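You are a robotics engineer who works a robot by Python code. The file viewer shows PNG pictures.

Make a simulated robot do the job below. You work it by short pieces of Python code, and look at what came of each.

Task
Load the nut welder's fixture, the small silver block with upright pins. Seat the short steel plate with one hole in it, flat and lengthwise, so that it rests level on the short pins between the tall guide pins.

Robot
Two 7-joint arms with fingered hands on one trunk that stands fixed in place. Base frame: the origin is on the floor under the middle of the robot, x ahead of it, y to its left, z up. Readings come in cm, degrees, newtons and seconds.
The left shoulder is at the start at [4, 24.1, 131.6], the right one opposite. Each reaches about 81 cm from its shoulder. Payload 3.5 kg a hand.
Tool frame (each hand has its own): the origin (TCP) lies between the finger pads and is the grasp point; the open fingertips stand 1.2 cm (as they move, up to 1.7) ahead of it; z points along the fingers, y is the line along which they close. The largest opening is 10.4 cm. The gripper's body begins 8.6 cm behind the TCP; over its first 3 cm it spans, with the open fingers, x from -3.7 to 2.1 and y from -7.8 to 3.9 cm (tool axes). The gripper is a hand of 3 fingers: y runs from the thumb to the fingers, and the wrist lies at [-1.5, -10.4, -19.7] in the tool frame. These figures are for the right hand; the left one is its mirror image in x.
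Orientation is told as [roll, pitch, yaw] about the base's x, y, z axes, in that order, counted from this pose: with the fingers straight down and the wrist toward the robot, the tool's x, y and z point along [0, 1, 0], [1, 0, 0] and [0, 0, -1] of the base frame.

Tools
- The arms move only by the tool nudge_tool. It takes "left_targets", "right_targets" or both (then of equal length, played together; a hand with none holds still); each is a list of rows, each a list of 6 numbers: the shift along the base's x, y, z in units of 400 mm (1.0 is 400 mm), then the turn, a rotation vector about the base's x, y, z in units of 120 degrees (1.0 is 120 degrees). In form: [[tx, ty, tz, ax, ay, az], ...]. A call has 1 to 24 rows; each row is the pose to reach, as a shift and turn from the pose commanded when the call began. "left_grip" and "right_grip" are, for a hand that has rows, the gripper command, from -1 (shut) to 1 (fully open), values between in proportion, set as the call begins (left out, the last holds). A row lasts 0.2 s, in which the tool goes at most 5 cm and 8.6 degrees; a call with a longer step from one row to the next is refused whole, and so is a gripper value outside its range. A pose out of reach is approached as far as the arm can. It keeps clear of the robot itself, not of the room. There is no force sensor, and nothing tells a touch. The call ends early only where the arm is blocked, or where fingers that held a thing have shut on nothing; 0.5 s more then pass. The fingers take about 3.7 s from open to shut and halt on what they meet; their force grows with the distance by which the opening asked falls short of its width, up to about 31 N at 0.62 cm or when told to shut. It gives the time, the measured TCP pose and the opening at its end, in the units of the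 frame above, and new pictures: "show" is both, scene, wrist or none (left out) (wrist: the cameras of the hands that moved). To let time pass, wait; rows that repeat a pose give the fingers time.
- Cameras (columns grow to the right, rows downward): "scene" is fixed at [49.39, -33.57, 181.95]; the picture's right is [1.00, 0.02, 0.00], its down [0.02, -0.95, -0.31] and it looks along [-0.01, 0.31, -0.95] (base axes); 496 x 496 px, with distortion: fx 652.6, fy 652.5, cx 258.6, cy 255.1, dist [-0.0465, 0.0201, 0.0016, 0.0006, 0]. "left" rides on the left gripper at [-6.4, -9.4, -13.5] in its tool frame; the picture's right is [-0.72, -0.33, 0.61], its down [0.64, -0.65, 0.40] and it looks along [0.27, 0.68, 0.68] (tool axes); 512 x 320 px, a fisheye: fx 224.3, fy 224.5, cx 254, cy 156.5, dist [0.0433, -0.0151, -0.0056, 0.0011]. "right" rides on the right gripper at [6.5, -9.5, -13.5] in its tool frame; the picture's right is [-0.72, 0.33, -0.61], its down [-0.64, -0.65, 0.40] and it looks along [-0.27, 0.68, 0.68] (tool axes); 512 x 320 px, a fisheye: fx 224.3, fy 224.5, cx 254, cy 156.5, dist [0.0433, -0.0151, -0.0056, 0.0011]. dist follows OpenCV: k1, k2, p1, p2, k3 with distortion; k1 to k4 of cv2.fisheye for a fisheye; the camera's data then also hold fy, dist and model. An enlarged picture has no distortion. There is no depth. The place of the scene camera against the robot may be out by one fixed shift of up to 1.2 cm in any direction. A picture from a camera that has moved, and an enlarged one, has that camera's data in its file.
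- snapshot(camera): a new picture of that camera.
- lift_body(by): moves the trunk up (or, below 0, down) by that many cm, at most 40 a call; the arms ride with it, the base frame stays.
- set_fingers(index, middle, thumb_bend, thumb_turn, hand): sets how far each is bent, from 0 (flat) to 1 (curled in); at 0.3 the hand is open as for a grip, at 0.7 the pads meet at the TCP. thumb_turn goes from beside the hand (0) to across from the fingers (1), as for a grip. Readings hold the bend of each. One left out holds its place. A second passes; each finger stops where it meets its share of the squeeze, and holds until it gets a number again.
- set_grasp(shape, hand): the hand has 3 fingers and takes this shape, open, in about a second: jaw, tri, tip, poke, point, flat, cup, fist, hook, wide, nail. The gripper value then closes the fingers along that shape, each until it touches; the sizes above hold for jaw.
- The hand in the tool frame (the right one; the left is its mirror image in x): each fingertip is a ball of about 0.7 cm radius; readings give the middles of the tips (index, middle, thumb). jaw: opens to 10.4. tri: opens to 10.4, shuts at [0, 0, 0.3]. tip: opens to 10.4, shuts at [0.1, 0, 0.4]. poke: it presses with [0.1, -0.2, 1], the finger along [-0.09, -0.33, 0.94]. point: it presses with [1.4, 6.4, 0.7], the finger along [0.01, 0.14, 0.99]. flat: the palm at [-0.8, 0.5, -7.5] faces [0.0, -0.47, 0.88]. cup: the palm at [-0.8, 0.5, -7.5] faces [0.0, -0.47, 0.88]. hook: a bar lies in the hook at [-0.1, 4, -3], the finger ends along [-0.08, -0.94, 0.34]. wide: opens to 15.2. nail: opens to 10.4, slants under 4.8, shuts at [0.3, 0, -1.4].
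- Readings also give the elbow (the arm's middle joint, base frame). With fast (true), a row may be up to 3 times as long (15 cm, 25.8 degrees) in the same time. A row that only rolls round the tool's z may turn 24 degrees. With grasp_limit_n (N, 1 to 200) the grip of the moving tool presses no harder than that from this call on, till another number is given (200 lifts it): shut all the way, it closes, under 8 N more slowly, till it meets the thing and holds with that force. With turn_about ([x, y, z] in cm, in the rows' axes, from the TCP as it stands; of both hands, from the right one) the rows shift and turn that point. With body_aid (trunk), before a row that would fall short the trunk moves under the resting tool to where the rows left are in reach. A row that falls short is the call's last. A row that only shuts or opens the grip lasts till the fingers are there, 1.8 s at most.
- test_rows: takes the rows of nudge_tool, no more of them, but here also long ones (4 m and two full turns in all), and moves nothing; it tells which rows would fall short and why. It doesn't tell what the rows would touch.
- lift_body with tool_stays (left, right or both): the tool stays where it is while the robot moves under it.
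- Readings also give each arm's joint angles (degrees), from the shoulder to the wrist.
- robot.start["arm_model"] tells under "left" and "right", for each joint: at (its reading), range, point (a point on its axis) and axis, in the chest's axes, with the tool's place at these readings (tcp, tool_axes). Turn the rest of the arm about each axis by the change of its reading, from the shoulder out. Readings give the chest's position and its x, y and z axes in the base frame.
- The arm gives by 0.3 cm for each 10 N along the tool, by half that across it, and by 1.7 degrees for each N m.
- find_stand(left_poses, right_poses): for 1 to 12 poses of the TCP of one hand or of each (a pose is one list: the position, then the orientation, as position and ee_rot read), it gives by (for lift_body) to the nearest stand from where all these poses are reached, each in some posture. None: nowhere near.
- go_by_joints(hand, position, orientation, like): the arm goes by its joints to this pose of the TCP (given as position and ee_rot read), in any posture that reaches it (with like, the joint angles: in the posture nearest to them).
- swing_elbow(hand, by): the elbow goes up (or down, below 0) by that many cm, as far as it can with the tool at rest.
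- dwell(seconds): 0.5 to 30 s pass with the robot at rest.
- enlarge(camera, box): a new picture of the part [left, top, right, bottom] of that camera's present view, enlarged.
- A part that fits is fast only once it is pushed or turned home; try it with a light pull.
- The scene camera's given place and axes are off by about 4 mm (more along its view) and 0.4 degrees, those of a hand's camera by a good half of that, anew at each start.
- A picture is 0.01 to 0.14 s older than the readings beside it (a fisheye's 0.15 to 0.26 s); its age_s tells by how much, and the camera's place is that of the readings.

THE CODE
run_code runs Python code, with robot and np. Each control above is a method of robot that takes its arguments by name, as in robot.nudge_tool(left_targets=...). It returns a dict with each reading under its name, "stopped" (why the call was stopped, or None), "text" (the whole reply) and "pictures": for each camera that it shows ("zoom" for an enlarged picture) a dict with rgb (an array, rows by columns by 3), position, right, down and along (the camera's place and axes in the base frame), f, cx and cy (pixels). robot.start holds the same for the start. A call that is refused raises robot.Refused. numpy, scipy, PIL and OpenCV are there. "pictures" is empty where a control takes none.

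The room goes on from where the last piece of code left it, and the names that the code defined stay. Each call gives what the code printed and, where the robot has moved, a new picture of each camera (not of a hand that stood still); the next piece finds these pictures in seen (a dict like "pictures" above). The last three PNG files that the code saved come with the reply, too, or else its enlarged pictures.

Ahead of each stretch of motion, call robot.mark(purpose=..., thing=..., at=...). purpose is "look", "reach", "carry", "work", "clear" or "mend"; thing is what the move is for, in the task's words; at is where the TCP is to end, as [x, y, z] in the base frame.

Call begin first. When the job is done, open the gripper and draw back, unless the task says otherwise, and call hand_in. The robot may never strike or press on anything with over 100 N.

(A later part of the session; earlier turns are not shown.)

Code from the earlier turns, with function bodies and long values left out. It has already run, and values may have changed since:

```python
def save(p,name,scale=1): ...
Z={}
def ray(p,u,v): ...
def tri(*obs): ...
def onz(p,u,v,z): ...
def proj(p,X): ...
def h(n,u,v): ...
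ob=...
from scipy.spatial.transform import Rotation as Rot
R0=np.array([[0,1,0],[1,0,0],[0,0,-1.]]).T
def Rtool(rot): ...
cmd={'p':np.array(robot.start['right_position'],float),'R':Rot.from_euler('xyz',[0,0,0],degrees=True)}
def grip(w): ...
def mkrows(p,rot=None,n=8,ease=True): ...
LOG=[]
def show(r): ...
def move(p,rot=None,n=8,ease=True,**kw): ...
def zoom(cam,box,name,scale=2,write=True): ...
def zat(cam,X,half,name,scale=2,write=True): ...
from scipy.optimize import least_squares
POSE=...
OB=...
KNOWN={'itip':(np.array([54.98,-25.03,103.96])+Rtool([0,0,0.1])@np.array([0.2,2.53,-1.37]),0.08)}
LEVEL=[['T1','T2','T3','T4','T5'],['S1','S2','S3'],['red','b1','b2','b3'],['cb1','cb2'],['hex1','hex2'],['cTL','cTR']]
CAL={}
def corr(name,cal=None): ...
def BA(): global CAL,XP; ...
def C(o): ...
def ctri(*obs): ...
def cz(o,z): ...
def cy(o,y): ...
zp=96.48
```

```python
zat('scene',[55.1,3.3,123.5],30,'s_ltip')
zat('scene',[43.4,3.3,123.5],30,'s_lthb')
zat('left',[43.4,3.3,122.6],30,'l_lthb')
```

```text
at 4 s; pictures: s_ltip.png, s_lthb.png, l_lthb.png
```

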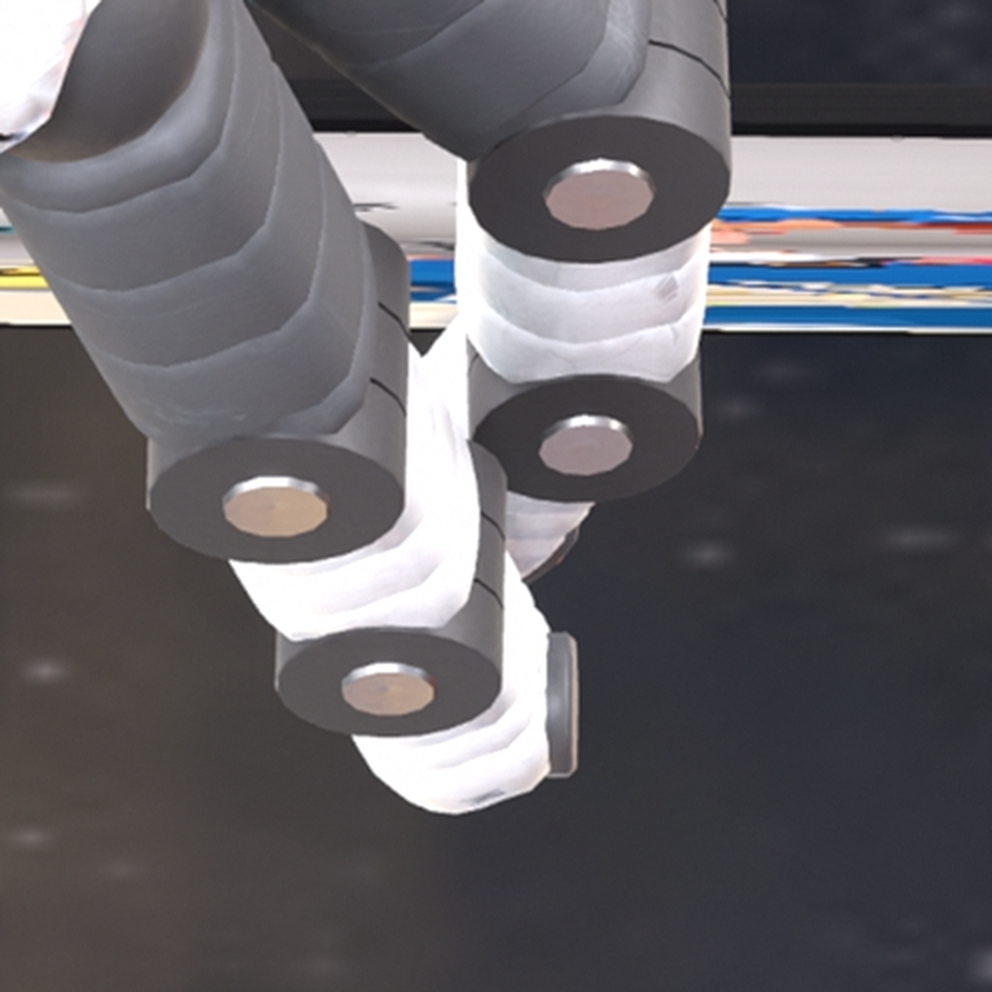

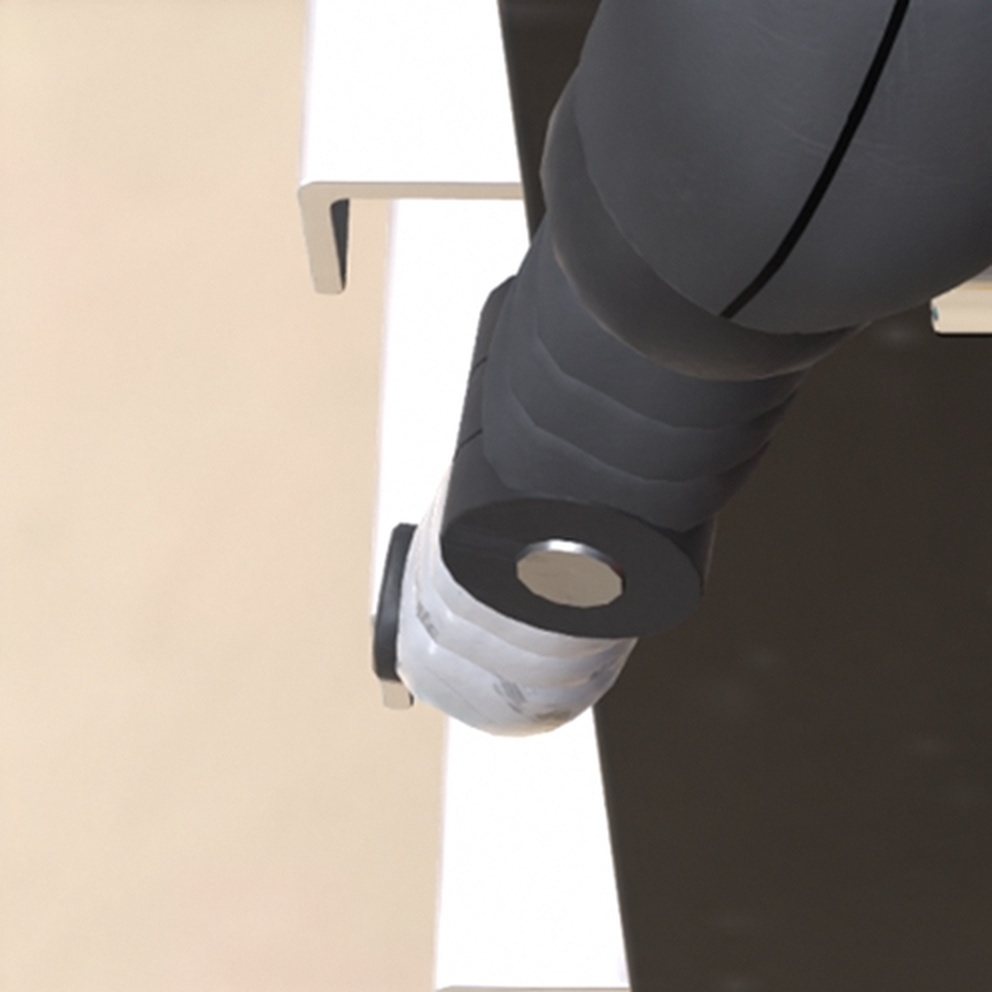

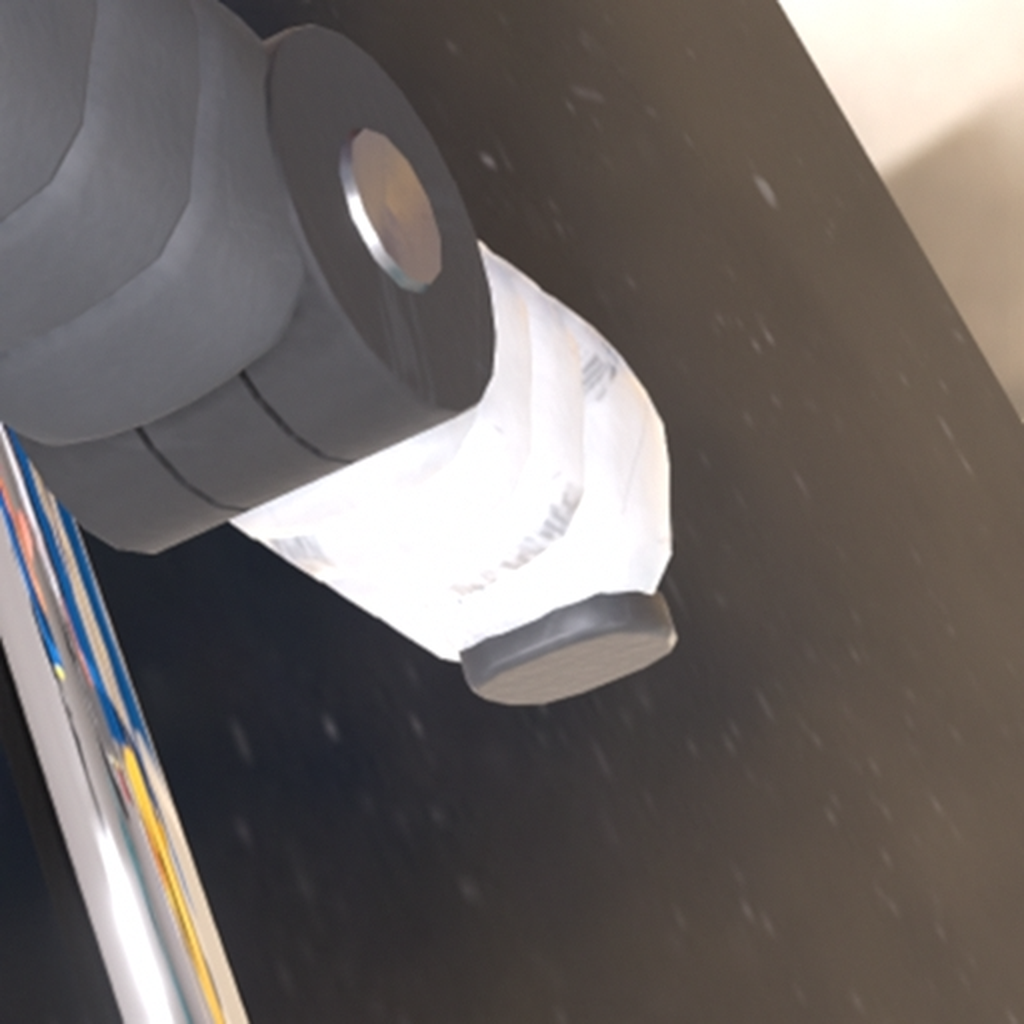

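```python
zat('left',[55.1,3.3,123.0],28,'l_lidx')
zat('left',[52.5,-24.9,105.3],8,'l_thb2')
zat('right',[57.5,-24.8,105.3],20,'r_idx2')
```

```text
at 4 s; pictures: l_lidx.png, l_thb2.png, r_idx2.png
```

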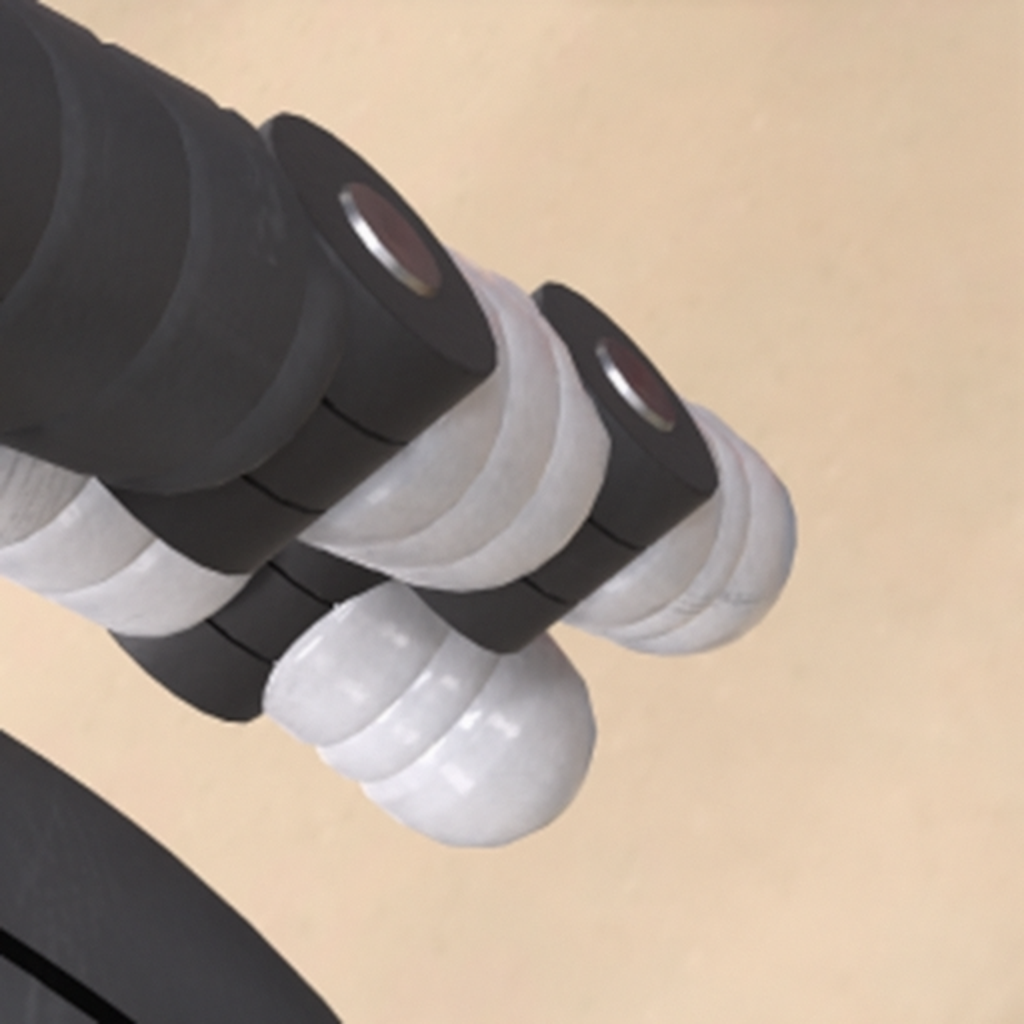

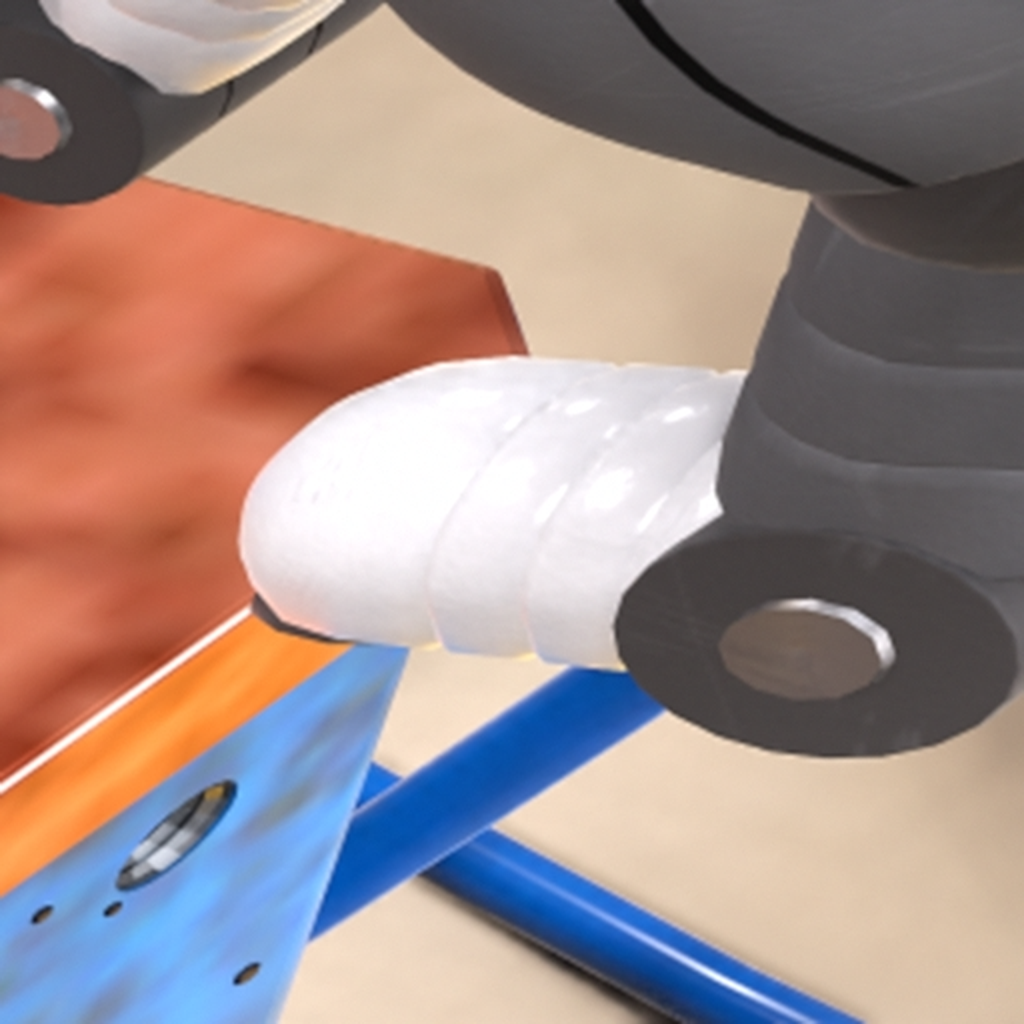

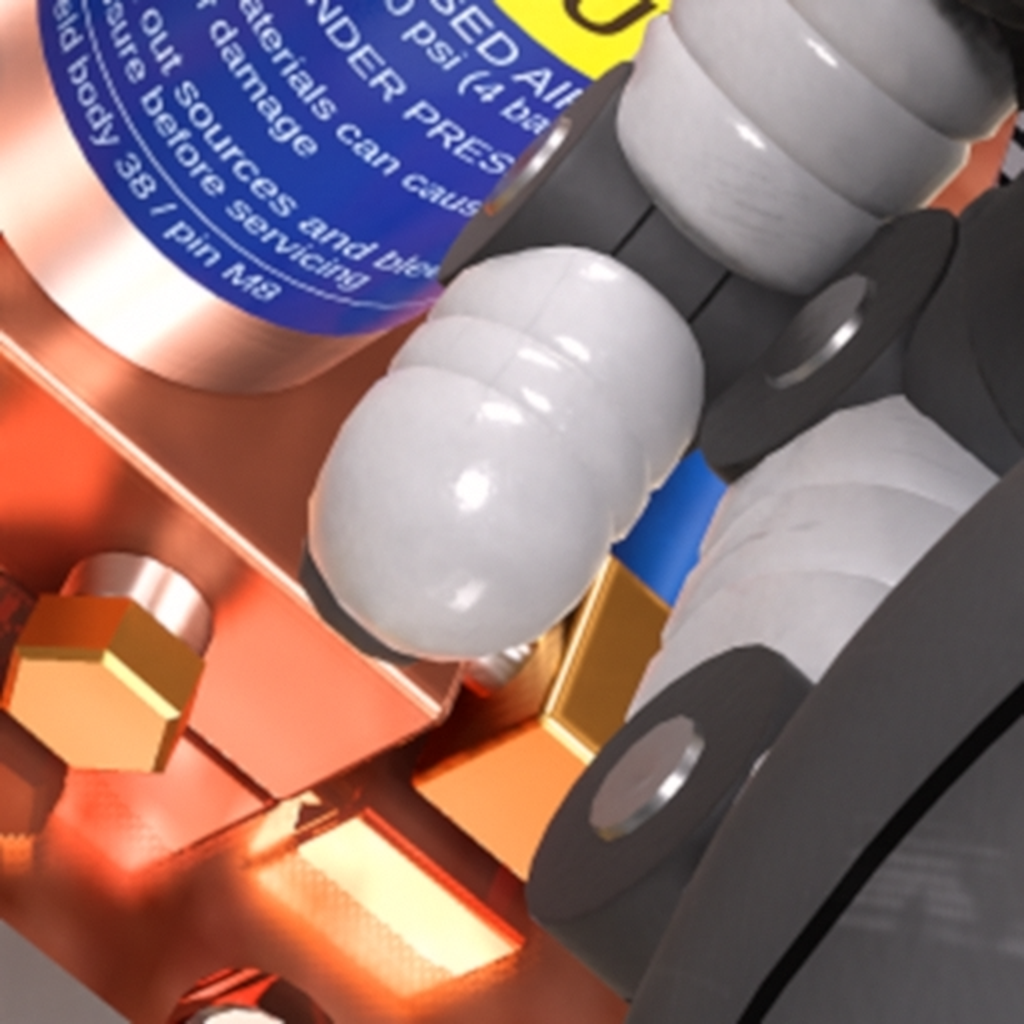

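```python
for n in ('s_ltip','s_lthb'): POSE[n]='S'
for n in ('l_lthb','l_lidx','l_thb2'): POSE[n]='L1'
POSE['r_idx2']='R1'
lp=np.array([49.32,3.28,122.38])
for t in ([-0.63,5.79,0.32],[1.04,5.85,0.42],[0.04,-5.9,0.18]):
    X=lp+R0@np.array(t);print(X,[ (n,(proj(corr(n),X)+.5)*2-.5) for n in (('s_ltip','l_lidx') if t[1]>0 else ('s_lthb','l_lthb'))])
print('IP cap',ctri(h('s_lthb',570,579),h('l_lthb',395,207)))
print('ball',ctri(h('s_lthb',513,617),h('l_lthb',495,490)))
print('nail corner -y',ctri(h('s_lthb',378,676),h('l_lthb',677,640)))
print('nail corner +y',ctri(h('s_lthb',395,528),h('l_lthb',470,685)))
print('nail mid',ctri(h('s_lthb',382,601),h('l_lthb',573,665)))
print('idx DIP',ctri(h('s_ltip',388,694),h('l_lidx',640,384)),'PIP',ctri(h('s_ltip',276,511),h('l_lidx',395,237)))
print('idx nail',cy(h('s_ltip',576,772),2.2),cy(h('s_ltip',575,636),3.1),cy(h('s_ltip',550,775),2.2),cy(h('s_ltip',577,704),2.65))
rp=np.array([54.98,-25.03,103.96])
for t in ([0.2,2.53,-1.37],[0.09,-2.52,-1.49]):
    X=rp+R0@np.array(t);print(X,[ (n,(proj(corr(n),X)+.5)*2-.5) for n in (('l_idx','r_idx2') if t[1]>0 else ('l_thb2','r_thb'))])
```

```text
[ 55.11   2.65 122.06] [('s_ltip', array([468.  , 729.47])), ('l_lidx', array([700.47, 479.62]))]
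[ 55.17   4.32 121.96] [('s_ltip', array([472.13, 512.88])), ('l_lidx', array([505.79, 667.48]))]
[ 43.42   3.32 122.2 ] [('s_lthb', array([531.89, 623.95])), ('l_lthb', array([508.99, 397.69]))]
IP cap (array([ 43.82,   2.63, 123.9 ]), [0.03, 0.03])
ball (array([ 43.25,   3.81, 121.61]), [0.06, 0.06])
nail corner -y (array([ 42.35,   3.4 , 121.43]), [0.0, 0.0])
nail corner +y (array([ 42.49,   4.15, 122.06]), [0.03, 0.03])
nail mid (array([ 42.4 ,   3.76, 121.8 ]), [0.02, 0.02])
idx DIP (array([ 54.49,   2.15, 123.37]), [0.03, 0.03]) PIP (array([ 53.61,   1.94, 125.79]), [0.04, 0.04])
idx nail [ 55.78   2.2  122.31] [ 55.77   3.1  122.47] [ 55.61   2.2  122.27] [ 55.78   2.65 122.39]
[ 57.51 -24.83 105.33] [('l_idx', array([521.61, 676.06])), ('r_idx2', array([464.8 , 514.26]))]
[ 52.46 -24.94 105.45] [('l_thb2', array([466.95, 481.1 ])), ('r_thb', array([521.81, 369.84]))]
at 4 s; pictures: none, as the robot has not moved
```

```python
zat('right',[61,-18.5,97],44,'r1_el');POSE['r1_el']='R1'
zat('left',[61,-18.5,97],22,'l1_el');POSE['l1_el']='L1'
zat('scene',[61,-18.5,97],40,'s1_el');POSE['s1_el']='S'
```

```text
at 4 s; pictures: r1_el.png, l1_el.png, s1_el.png
```

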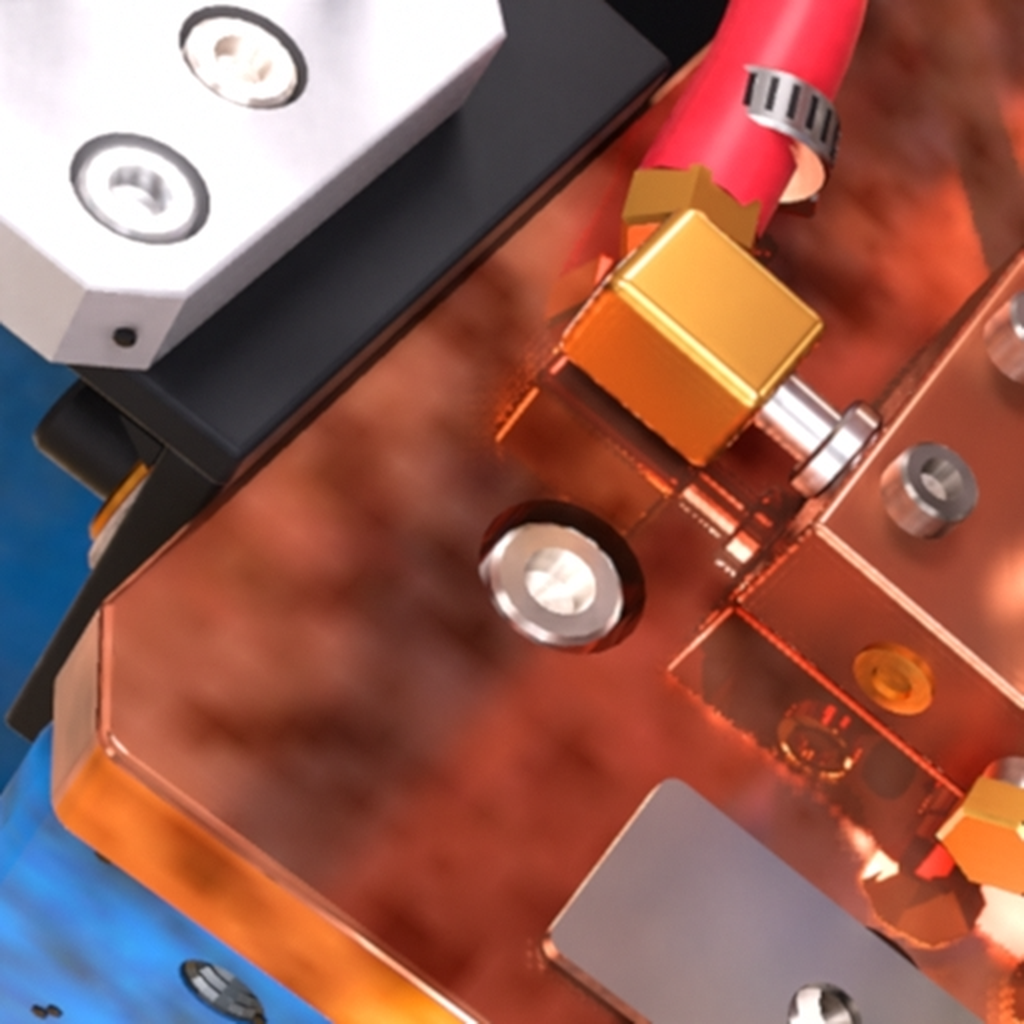

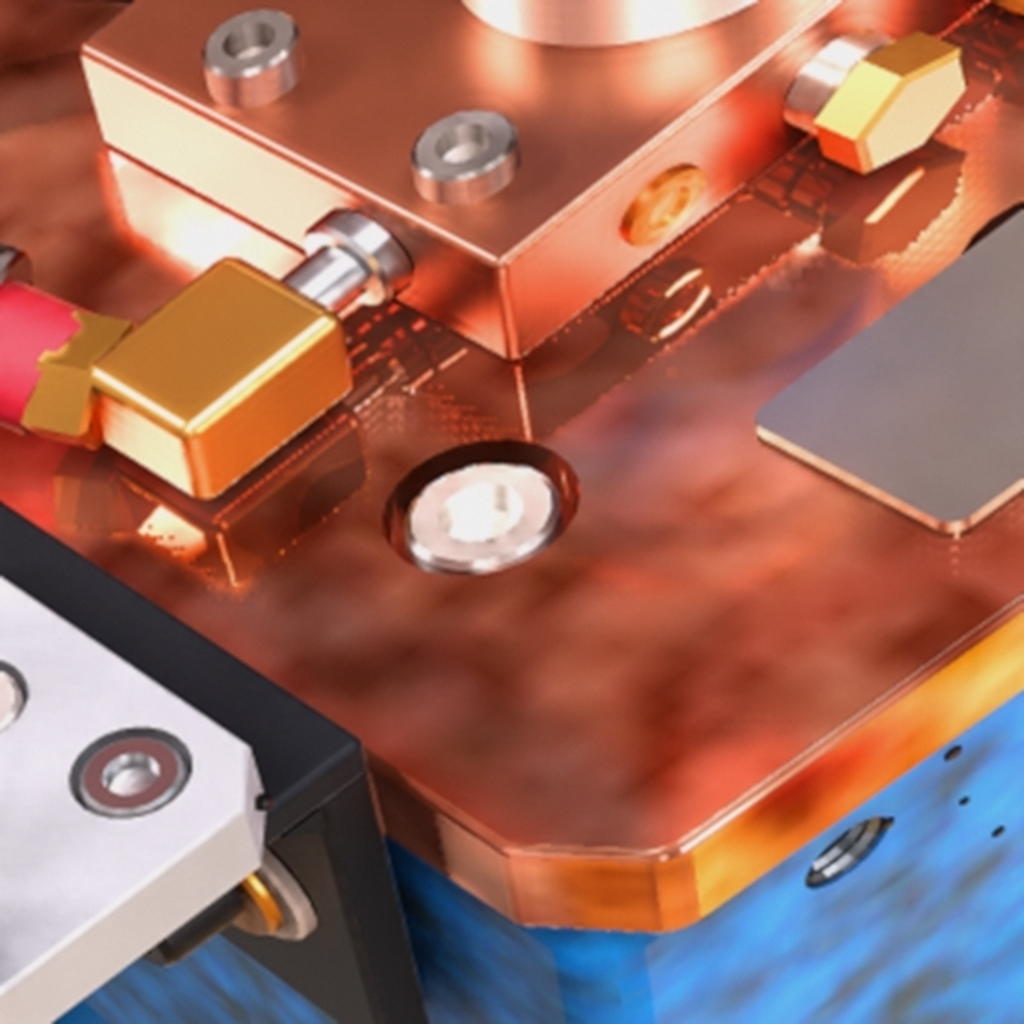

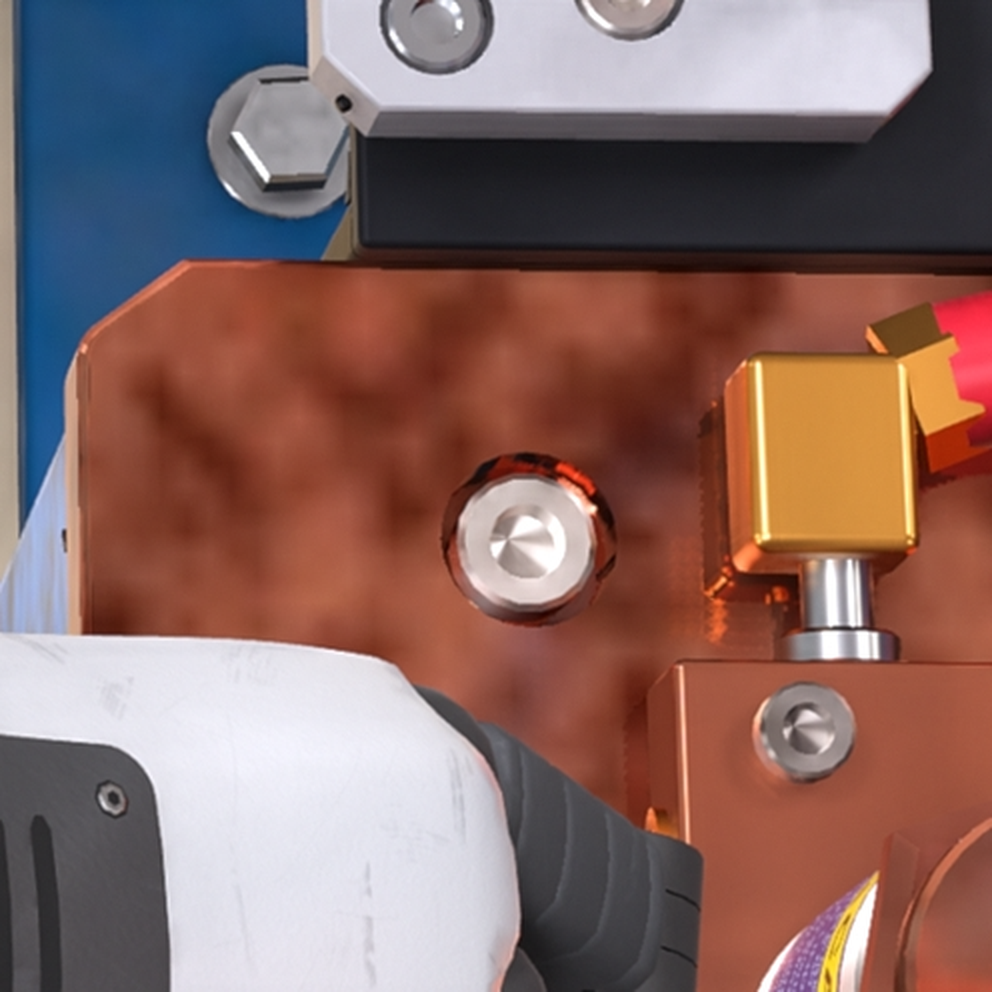

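```python
print('elbow top near R',ctri(h('r1_el',755,404),h('l1_el',336,322),h('s1_el',758,546)))
print('elbow top near L',ctri(h('r1_el',614,281),h('l1_el',191,430),h('s1_el',751,358)))
print('platen corner',ctri(h('r1_el',106,747),h('l1_el',678,855),h('s1_el',82,348)),ctri(h('r1_el',106,603),h('l1_el',510,851),h('s1_el',186,262)))
print('bracket',ctri(h('r1_el',238,452),h('l1_el',357,745),h('s1_el',358,247)))
print('platen edge',cz(h('r1_el',480,1020),96.3),cz(h('r1_el',300,890),96.3),cz(h('l1_el',1020,600),96.3),cz(h('s1_el',88,620),96.3),cz(h('s1_el',81,620),96.25))
# plate thickness at its left end
a=cy(h('l1_el',800,447),-21.21);b=cy(h('l1_el',801,459),-21.21);print(a,b)
print('plate corner',ctri(h('r1_el',549,938),h('l1_el',955,521),h('s_pl2',164,102)))
```

```text
elbow top near R (array([ 63.59, -19.35,  98.02]), [0.03, 0.03, 0.02])
elbow top near L (array([ 63.57, -17.39,  98.13]), [0.02, 0.01, 0.0])
platen corner (array([ 56.64, -16.97,  96.21]), [0.03, 0.03, 0.02]) (array([ 57.78, -16.03,  96.27]), [0.02, 0.02, 0.01])
bracket (array([ 59.63, -15.92,  96.85]), [0.05, 0.04, 0.07])
platen edge [ 56.65 -21.2   96.3 ] [ 56.62 -19.11  96.3 ] [ 56.65 -20.95  96.3 ] [ 56.66 -19.96  96.3 ] [ 56.59 -19.95  96.25]
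[ 59.49 -21.21  96.47] [ 59.49 -21.21  96.24]
plate corner (array([ 57.69, -21.24,  96.52]), [0.01, 0.01, 0.01])
at 4 s; pictures: none, as the robot has not moved
```

```python
robot.mark(purpose='reach',thing='short steel plate with one hole',at=[54.0,-25.2,97.4])
r=move([54.0,-25.2,98.3],n=9,right_grip=grip(8.6))
def tips(r):
    return [np.array(r['right_position'])+Rtool(r['right_ee_rot'])@np.array(t) for t in r['right_fingertips']]
print(tips(r))
zat('right',[59,-24.5,97.2],52,'r2_pl');POSE['r2_pl']='R2'
zat('left',[59,-24.5,97.2],20,'l2_pl');POSE['l2_pl']='L2'
```

```text
{'stopped': None, 'time': 6.4, 'right_position': [54.06, -25.29, 98.3], 'right_ee_rot': [0.0, -0.1, 0.1], 'right_width': 8.74, 'right_bend': [0.36, 0.93, 0.37, 0.98], 'right_fingertips': [[0.02, 5.02, 0.39], [-0.88, -0.48, -4.71], [0.03, -5.07, 0.31]], 'right_joint angles': [49.7, 45.8, -55.7, 99.1, 35.2, -67.9, 47.4], 'chest position': [1.95, 0.01, 131.78], 'left_position': [49.32, 3.28, 122.38]}
[array([ 59.08, -25.26,  97.92]), array([ 53.57, -26.17, 103.01]), array([ 48.99, -25.27,  97.98])]
at 6 s; pictures: scene, right, r2_pl.png, l2_pl.png
```

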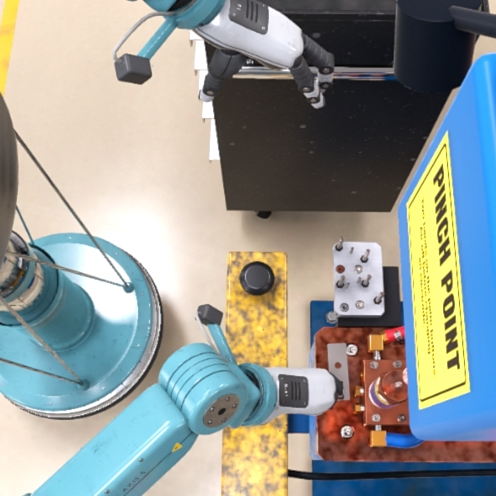

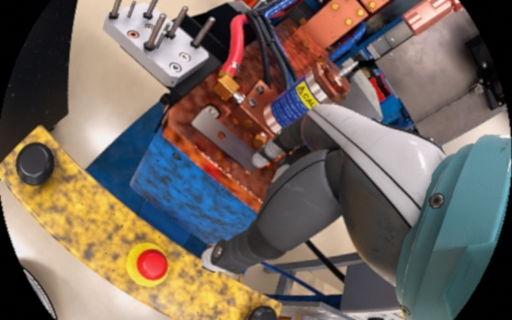

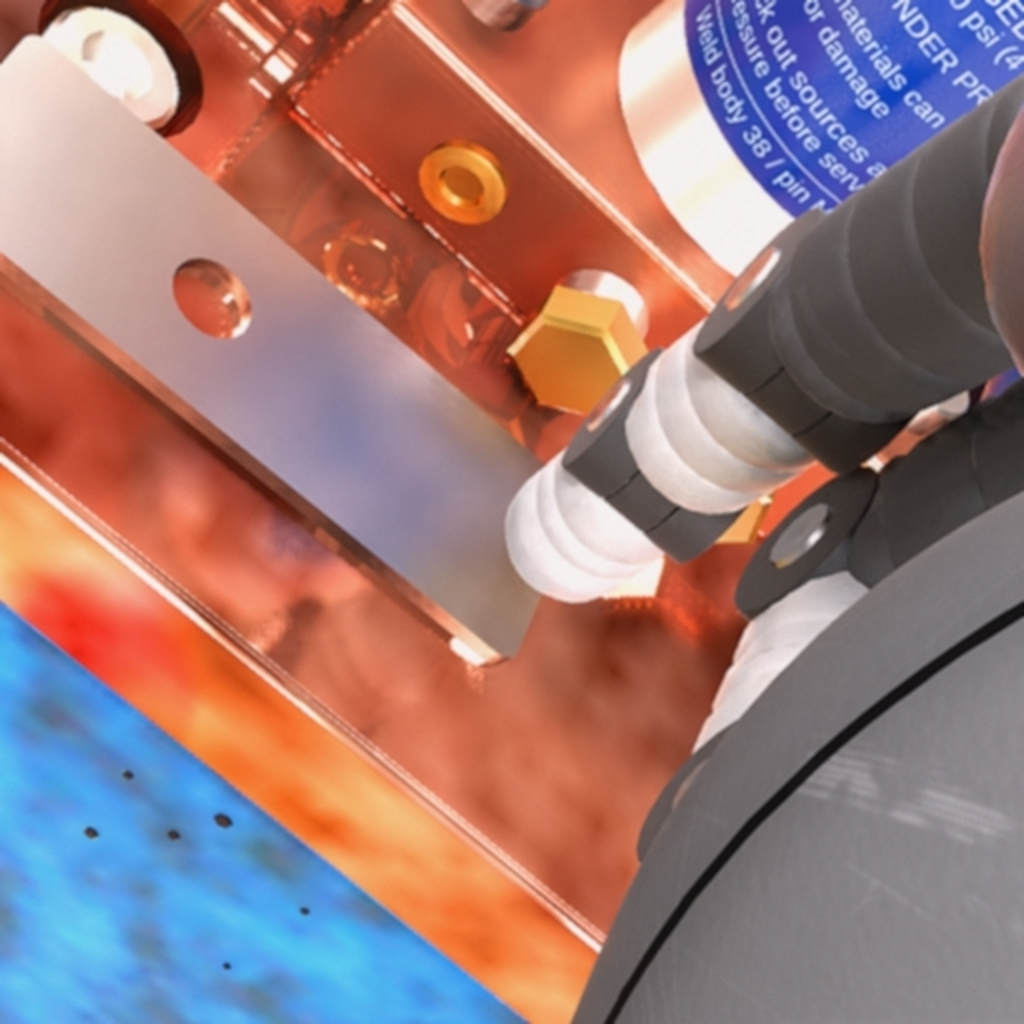

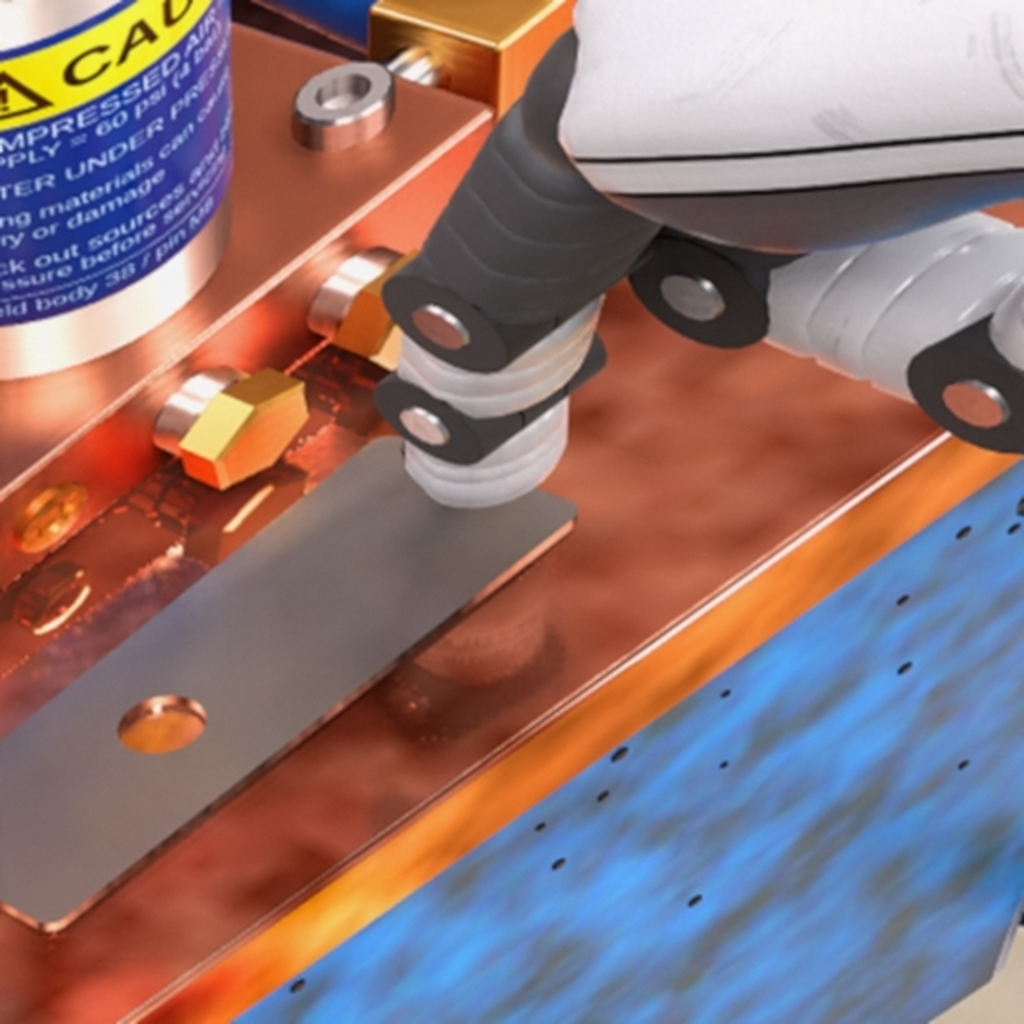

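```python
zat('scene',[59.5,-22,96.5],41,'s2_pl');POSE['s2_pl']='S'
zat('right',[59.3,-22,96.5],56,'r2_pl2');POSE['r2_pl2']='R2'
zat('left',[59.3,-22,96.5],22,'l2_pl2');POSE['l2_pl2']='L2'
print(ctri(h('r2_pl',212,298),h('l2_pl',162,724)))
```

```text
(array([ 59.46, -21.12,  96.59]), [0.01, 0.01])
at 6 s; pictures: s2_pl.png, r2_pl2.png, l2_pl2.png
```

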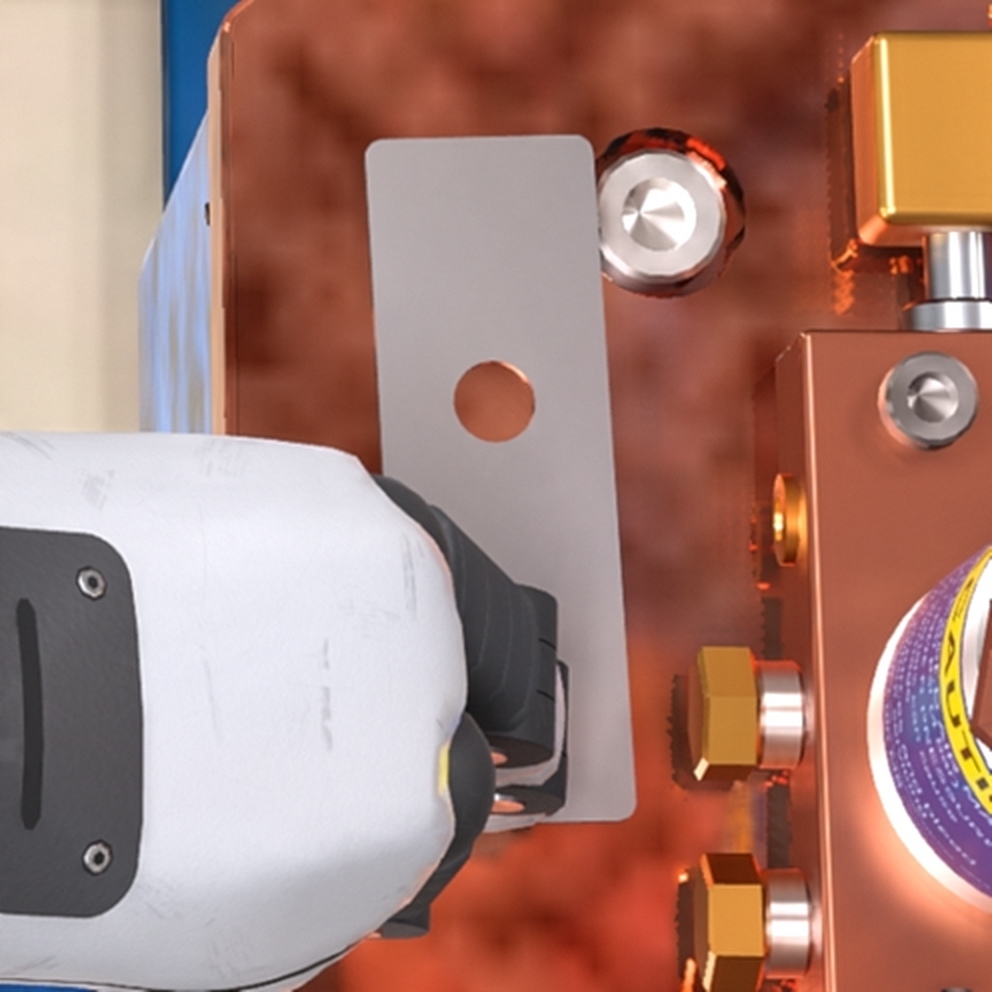

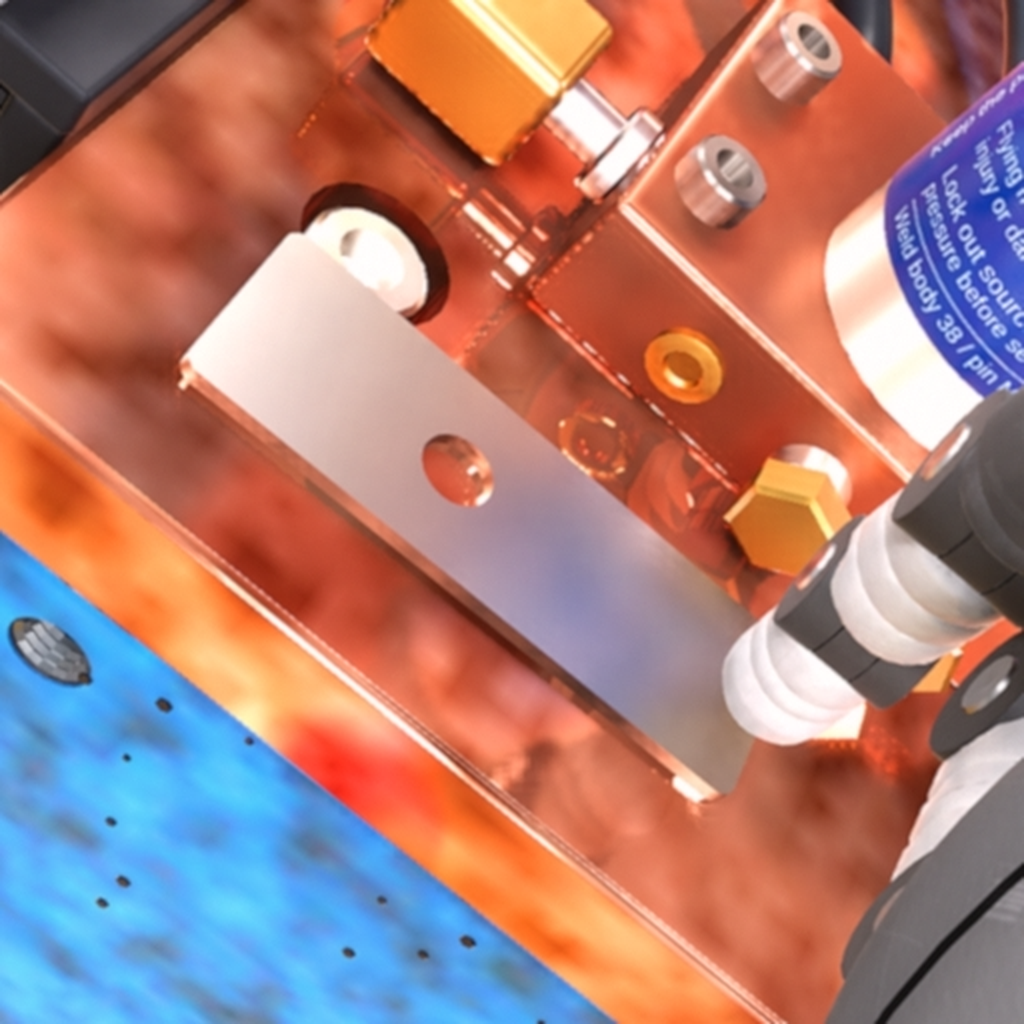

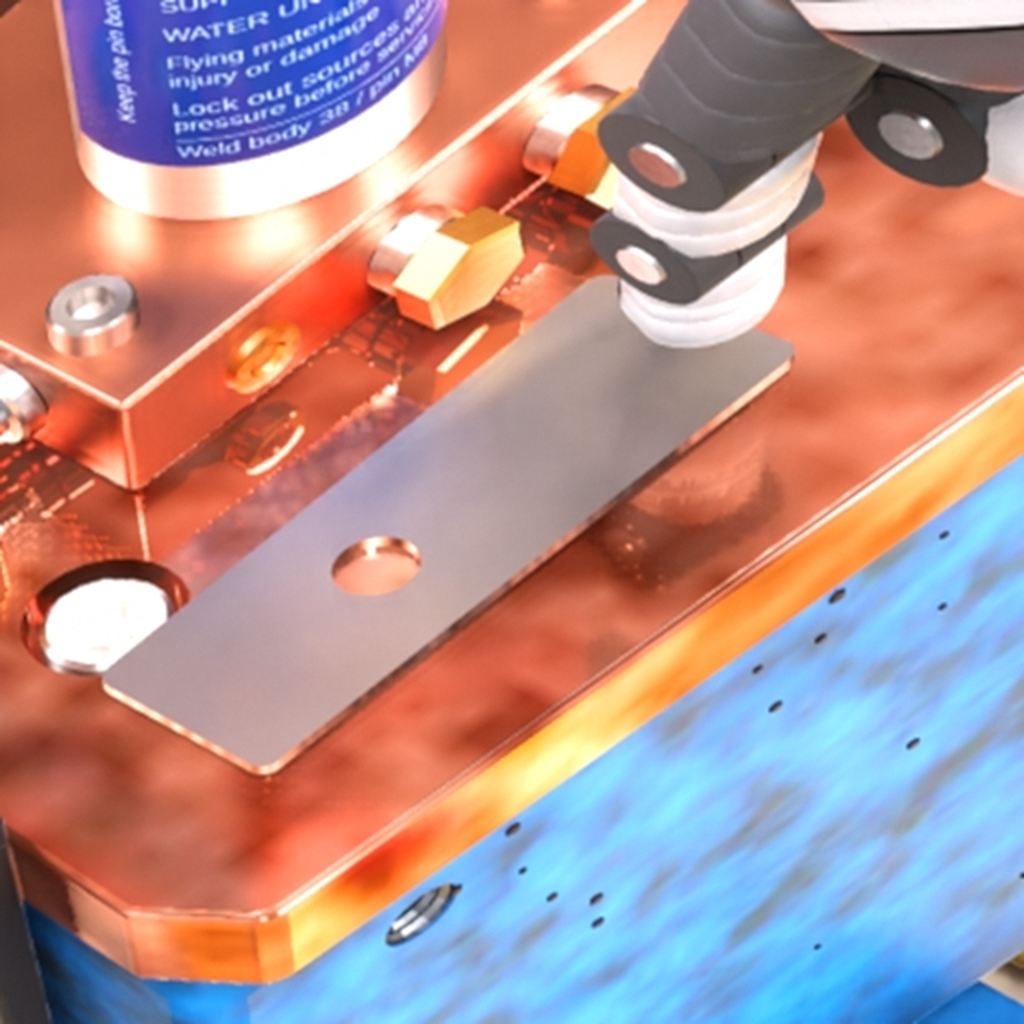

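```python
OB['hole2']=[h('s2_pl',495,401),h('r2_pl2',458,470),h('l2_pl2',377,566)]
OB['cb1']+=[h('r2_pl2',375,254),h('l1_el',482,507),h('s1_el',529,540)]
OB['cTL']+=[h('r2_pl2',623,202),h('l2_pl2',123,407)]
OB['hex1']+=[h('r2_pl2',734,168),h('l2_pl2',91,298)]
OB['d1']+=[h('r2_pl',223,820),h('l2_pl',619,753)]
OB['d2']+=[h('r2_pl',91,832),h('l2_pl',558,864)]
OB['d6']+=[h('r2_pl',127,775),h('l2_pl',540,827)]
OB['d7']=[h('r2_pl2',164,704),h('l2_pl2',513,829),h('r1_pl',12,553)]
OB['iPIP2']=[h('r2_pl',749,277),h('l2_pl',437,328)]
OB['iDIP2']=[h('r2_pl',606,404),h('l2_pl',422,427)]
OB['mPIP2']=[h('r2_pl',797,534),h('l2_pl',690,298)]
BA()
zp=XP['hole2'][2]
c=[cz(h('s2_pl',u,v),zp) for u,v in [(365,139),(592,134),(637,820)]]
print(c,(c[0]+c[2])/2,np.degrees(np.arctan2(c[2][0]-c[1][0],c[1][1]-c[2][1])))
print(XP['mPIP']-np.array([54.98,-25.03,103.96]),XP['mPIP2']-np.array([54.06,-25.29,98.3]))
```

```text
T1 [ 59.73  -5.48 102.16] [0.3, 0.4, 0.6, 0.5]
T2 [ 63.09  -7.09 102.18] [0.1, 0.7, 0.6, 0.4]
T3 [ 59.73 -10.68 102.17] [0.3, 0.3, 0.3, 0.4]
T4 [ 63.1  -10.54 102.17] [0.5, 0.4, 0.4, 0.5]
T5 [ 64.67 -12.83 102.16] [0.3, 0.5, 0.3, 0.8]
S1 [ 61.36  -6.09 100.21] [0.4, 0.5, 0.1, 0.6]
S2 [ 60.66 -11.01 100.21] [0.1, 0.1, 0.1]
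S3 [ 62.16 -10.26 100.21] [0.4, 0.5, 0.4, 0.3]
red [59.88 -8.47 98.34] [0.3, 0.1, 0.5, 0.1]
b1 [62.31 -8.45 98.34] [0.3, 0.2, 0.3]
b2 [ 62.37 -13.37  98.34] [0.3, 0.2, 0.3, 0.4]
b3 [ 60.29 -13.77  98.34] [0.2, 0.1, 0.2, 0.2]
dot [ 59.36 -14.55  97.64] [0.0, 0.2, 0.2]
hole [ 58.89 -24.1   96.53] [0.3, 0.1, 0.3, 0.3]
cb1 [ 61.39 -19.02  96.33] [0.5, 0.7, 0.4, 0.5, 0.5, 0.4]
cb2 [ 60.47 -29.61  96.33] [0.3, 0.3, 0.3, 0.8, 0.4]
hex1 [ 63.86 -21.39  98.85] [0.2, 1.9, 1.3, 0.7, 2.0]
hex2 [ 63.88 -27.99  98.84] [0.3, 0.5, 1.2, 0.3]
cTL [ 62.63 -20.65  98.32] [0.6, 1.5, 1.2, 1.8, 0.5, 1.3]
cTR [ 62.65 -28.75  98.31] [0.8, 1.4, 1.8, 1.7, 0.5]
d1 [ 56.96 -24.87  93.37] [0.5, 0.2, 0.0, 0.3, 0.3]
d2 [ 56.97 -24.19  91.58] [0.2, 0.1, 0.2, 0.3, 0.2]
d3 [ 56.97 -26.42  87.7 ] [0.2, 0.2, 0.3]
d4 [ 56.96 -28.97  90.26] [0.1, 0.3, 0.2]
d5 [ 56.97 -29.33  92.78] [0.4, 0.1, 0.4]
d6 [ 56.96 -23.85  92.92] [0.1, 0.1, 0.5, 0.4, 0.0]
iPIP [ 60.45 -23.96 107.92] [0.7, 0.5]
iDIP [ 59.22 -24.19 105.66] [0.6, 0.5]
mPIP [ 58.34 -25.3  106.93] [0.8, 0.7]
mDIP [ 55.48 -25.22 106.96] [0.2, 0.2, 0.2]
tIP [ 50.29 -24.21 105.9 ] [0.0, 0.0]
itip [ 57.53 -24.8  105.32] [1.3, 1.0]
hole2 [ 59.48 -21.15  96.54] [0.6, 0.3, 0.6]
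d7 [ 56.95 -20.51  93.33] [0.2, 0.3, 0.1]
iPIP2 [ 58.7  -23.9  101.73] [0.0, 0.0]
iDIP2 [ 59.17 -24.28  99.25] [0.1, 0.1]
mPIP2 [ 57.44 -25.54 101.11] [0.0, 0.0]
S [ 0.12  0.23 -0.72  0.15 -0.14  0.18] [0.3  0.26 0.14 0.17 0.2  0.15]
L [ 0.08  0.3  -0.21  0.18 -0.17  0.11] [0.11 0.1  0.11 0.11 0.11 0.13]
R [0.25 0.04 0.1  0.37 0.05 0.14] [0.08 0.08 0.1  0.1  0.08 0.13]
L0 [ 0.    0.01  0.    0.    0.   -0.01] [0.03 0.03 0.03 0.04 0.04 0.04]
L1 [-0.01  0.   -0.01  0.01 -0.01  0.02] [0.03 0.03 0.03 0.04 0.04 0.04]
L2 [ 0.01 -0.    0.   -0.    0.01 -0.  ] [0.03 0.03 0.03 0.04 0.04 0.04]
R0 [ 0.   -0.02  0.    0.06  0.01 -0.01] [0.03 0.03 0.03 0.04 0.04 0.04]
R1 [-0.01  0.01 -0.02 -0.02 -0.02 -0.02] [0.02 0.02 0.02 0.04 0.04 0.04]
R2 [ 0.01  0.02  0.02 -0.02  0.01  0.04] [0.02 0.02 0.03 0.05 0.05 0.04]
sd hole [0.08 0.08 0.09] T1 [0.09 0.08 0.09] cost 56.46899434557244
[array([ 58.13, -18.28,  96.54]), array([ 60.63, -18.19,  96.54]), array([ 60.91, -25.61,  96.54])] [ 59.52 -21.94  96.54] 2.161468902239665
[ 3.36 -0.27  2.97] [ 3.38 -0.25  2.81]
at 6 s; pictures: none, as the robot has not moved
```

```python
def path(pts,rots=None,**kw):
    rows=[]
    for i,p in enumerate(pts):
        Rn=cmd['R'] if rots is None else Rot.from_euler('xyz',rots[i],degrees=True)
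        rv=(Rn*cmd['R'].inv()).as_rotvec(degrees=True)
        rows.append([float(a) for a in list((np.array(p)-cmd['p'])/40)+list(rv/120)])
    r=robot.nudge_tool(right_targets=rows,**kw)
    cmd['p']=np.array(pts[-1],float);cmd['R']=Rn;LOG.append(r);show(r);print(tips(r));return r
robot.mark(purpose='reach',thing='short steel plate with one hole',at=[54.62,-22.1,97.45])
r=path([[54.1,-24.7,98.3],[54.33,-23.55,98.28],[54.54,-22.5,98.15],[54.62,-22.1,97.9],[54.62,-22.1,97.62],[54.62,-22.1,97.45]])
zat('right',[59.3,-22,96.5],56,'r3_pl');POSE['r3_pl']='R3'
zat('left',[59.6,-22,96.9],12,'l3_pl');POSE['l3_pl']='L3'
```

```text
{'stopped': None, 'time': 8.1, 'right_position': [54.73, -22.03, 97.69], 'right_ee_rot': [0.0, -0.4, 0.0], 'right_width': 8.71, 'right_bend': [0.36, 0.93, 0.37, 0.98], 'right_fingertips': [[-0.01, 4.98, 0.38], [-0.88, -0.48, -4.71], [0.03, -5.07, 0.31]], 'right_joint angles': [50.3, 40.4, -56.9, 97.2, 31.6, -69.8, 49.5], 'chest position': [1.91, 0.01, 131.78], 'left_position': [49.28, 3.28, 122.38]}
[array([ 59.71, -22.04,  97.34]), array([ 54.22, -22.91, 102.4 ]), array([ 49.66, -22.  ,  97.34])]
at 8 s; pictures: scene, right, r3_pl.png, l3_pl.png
```

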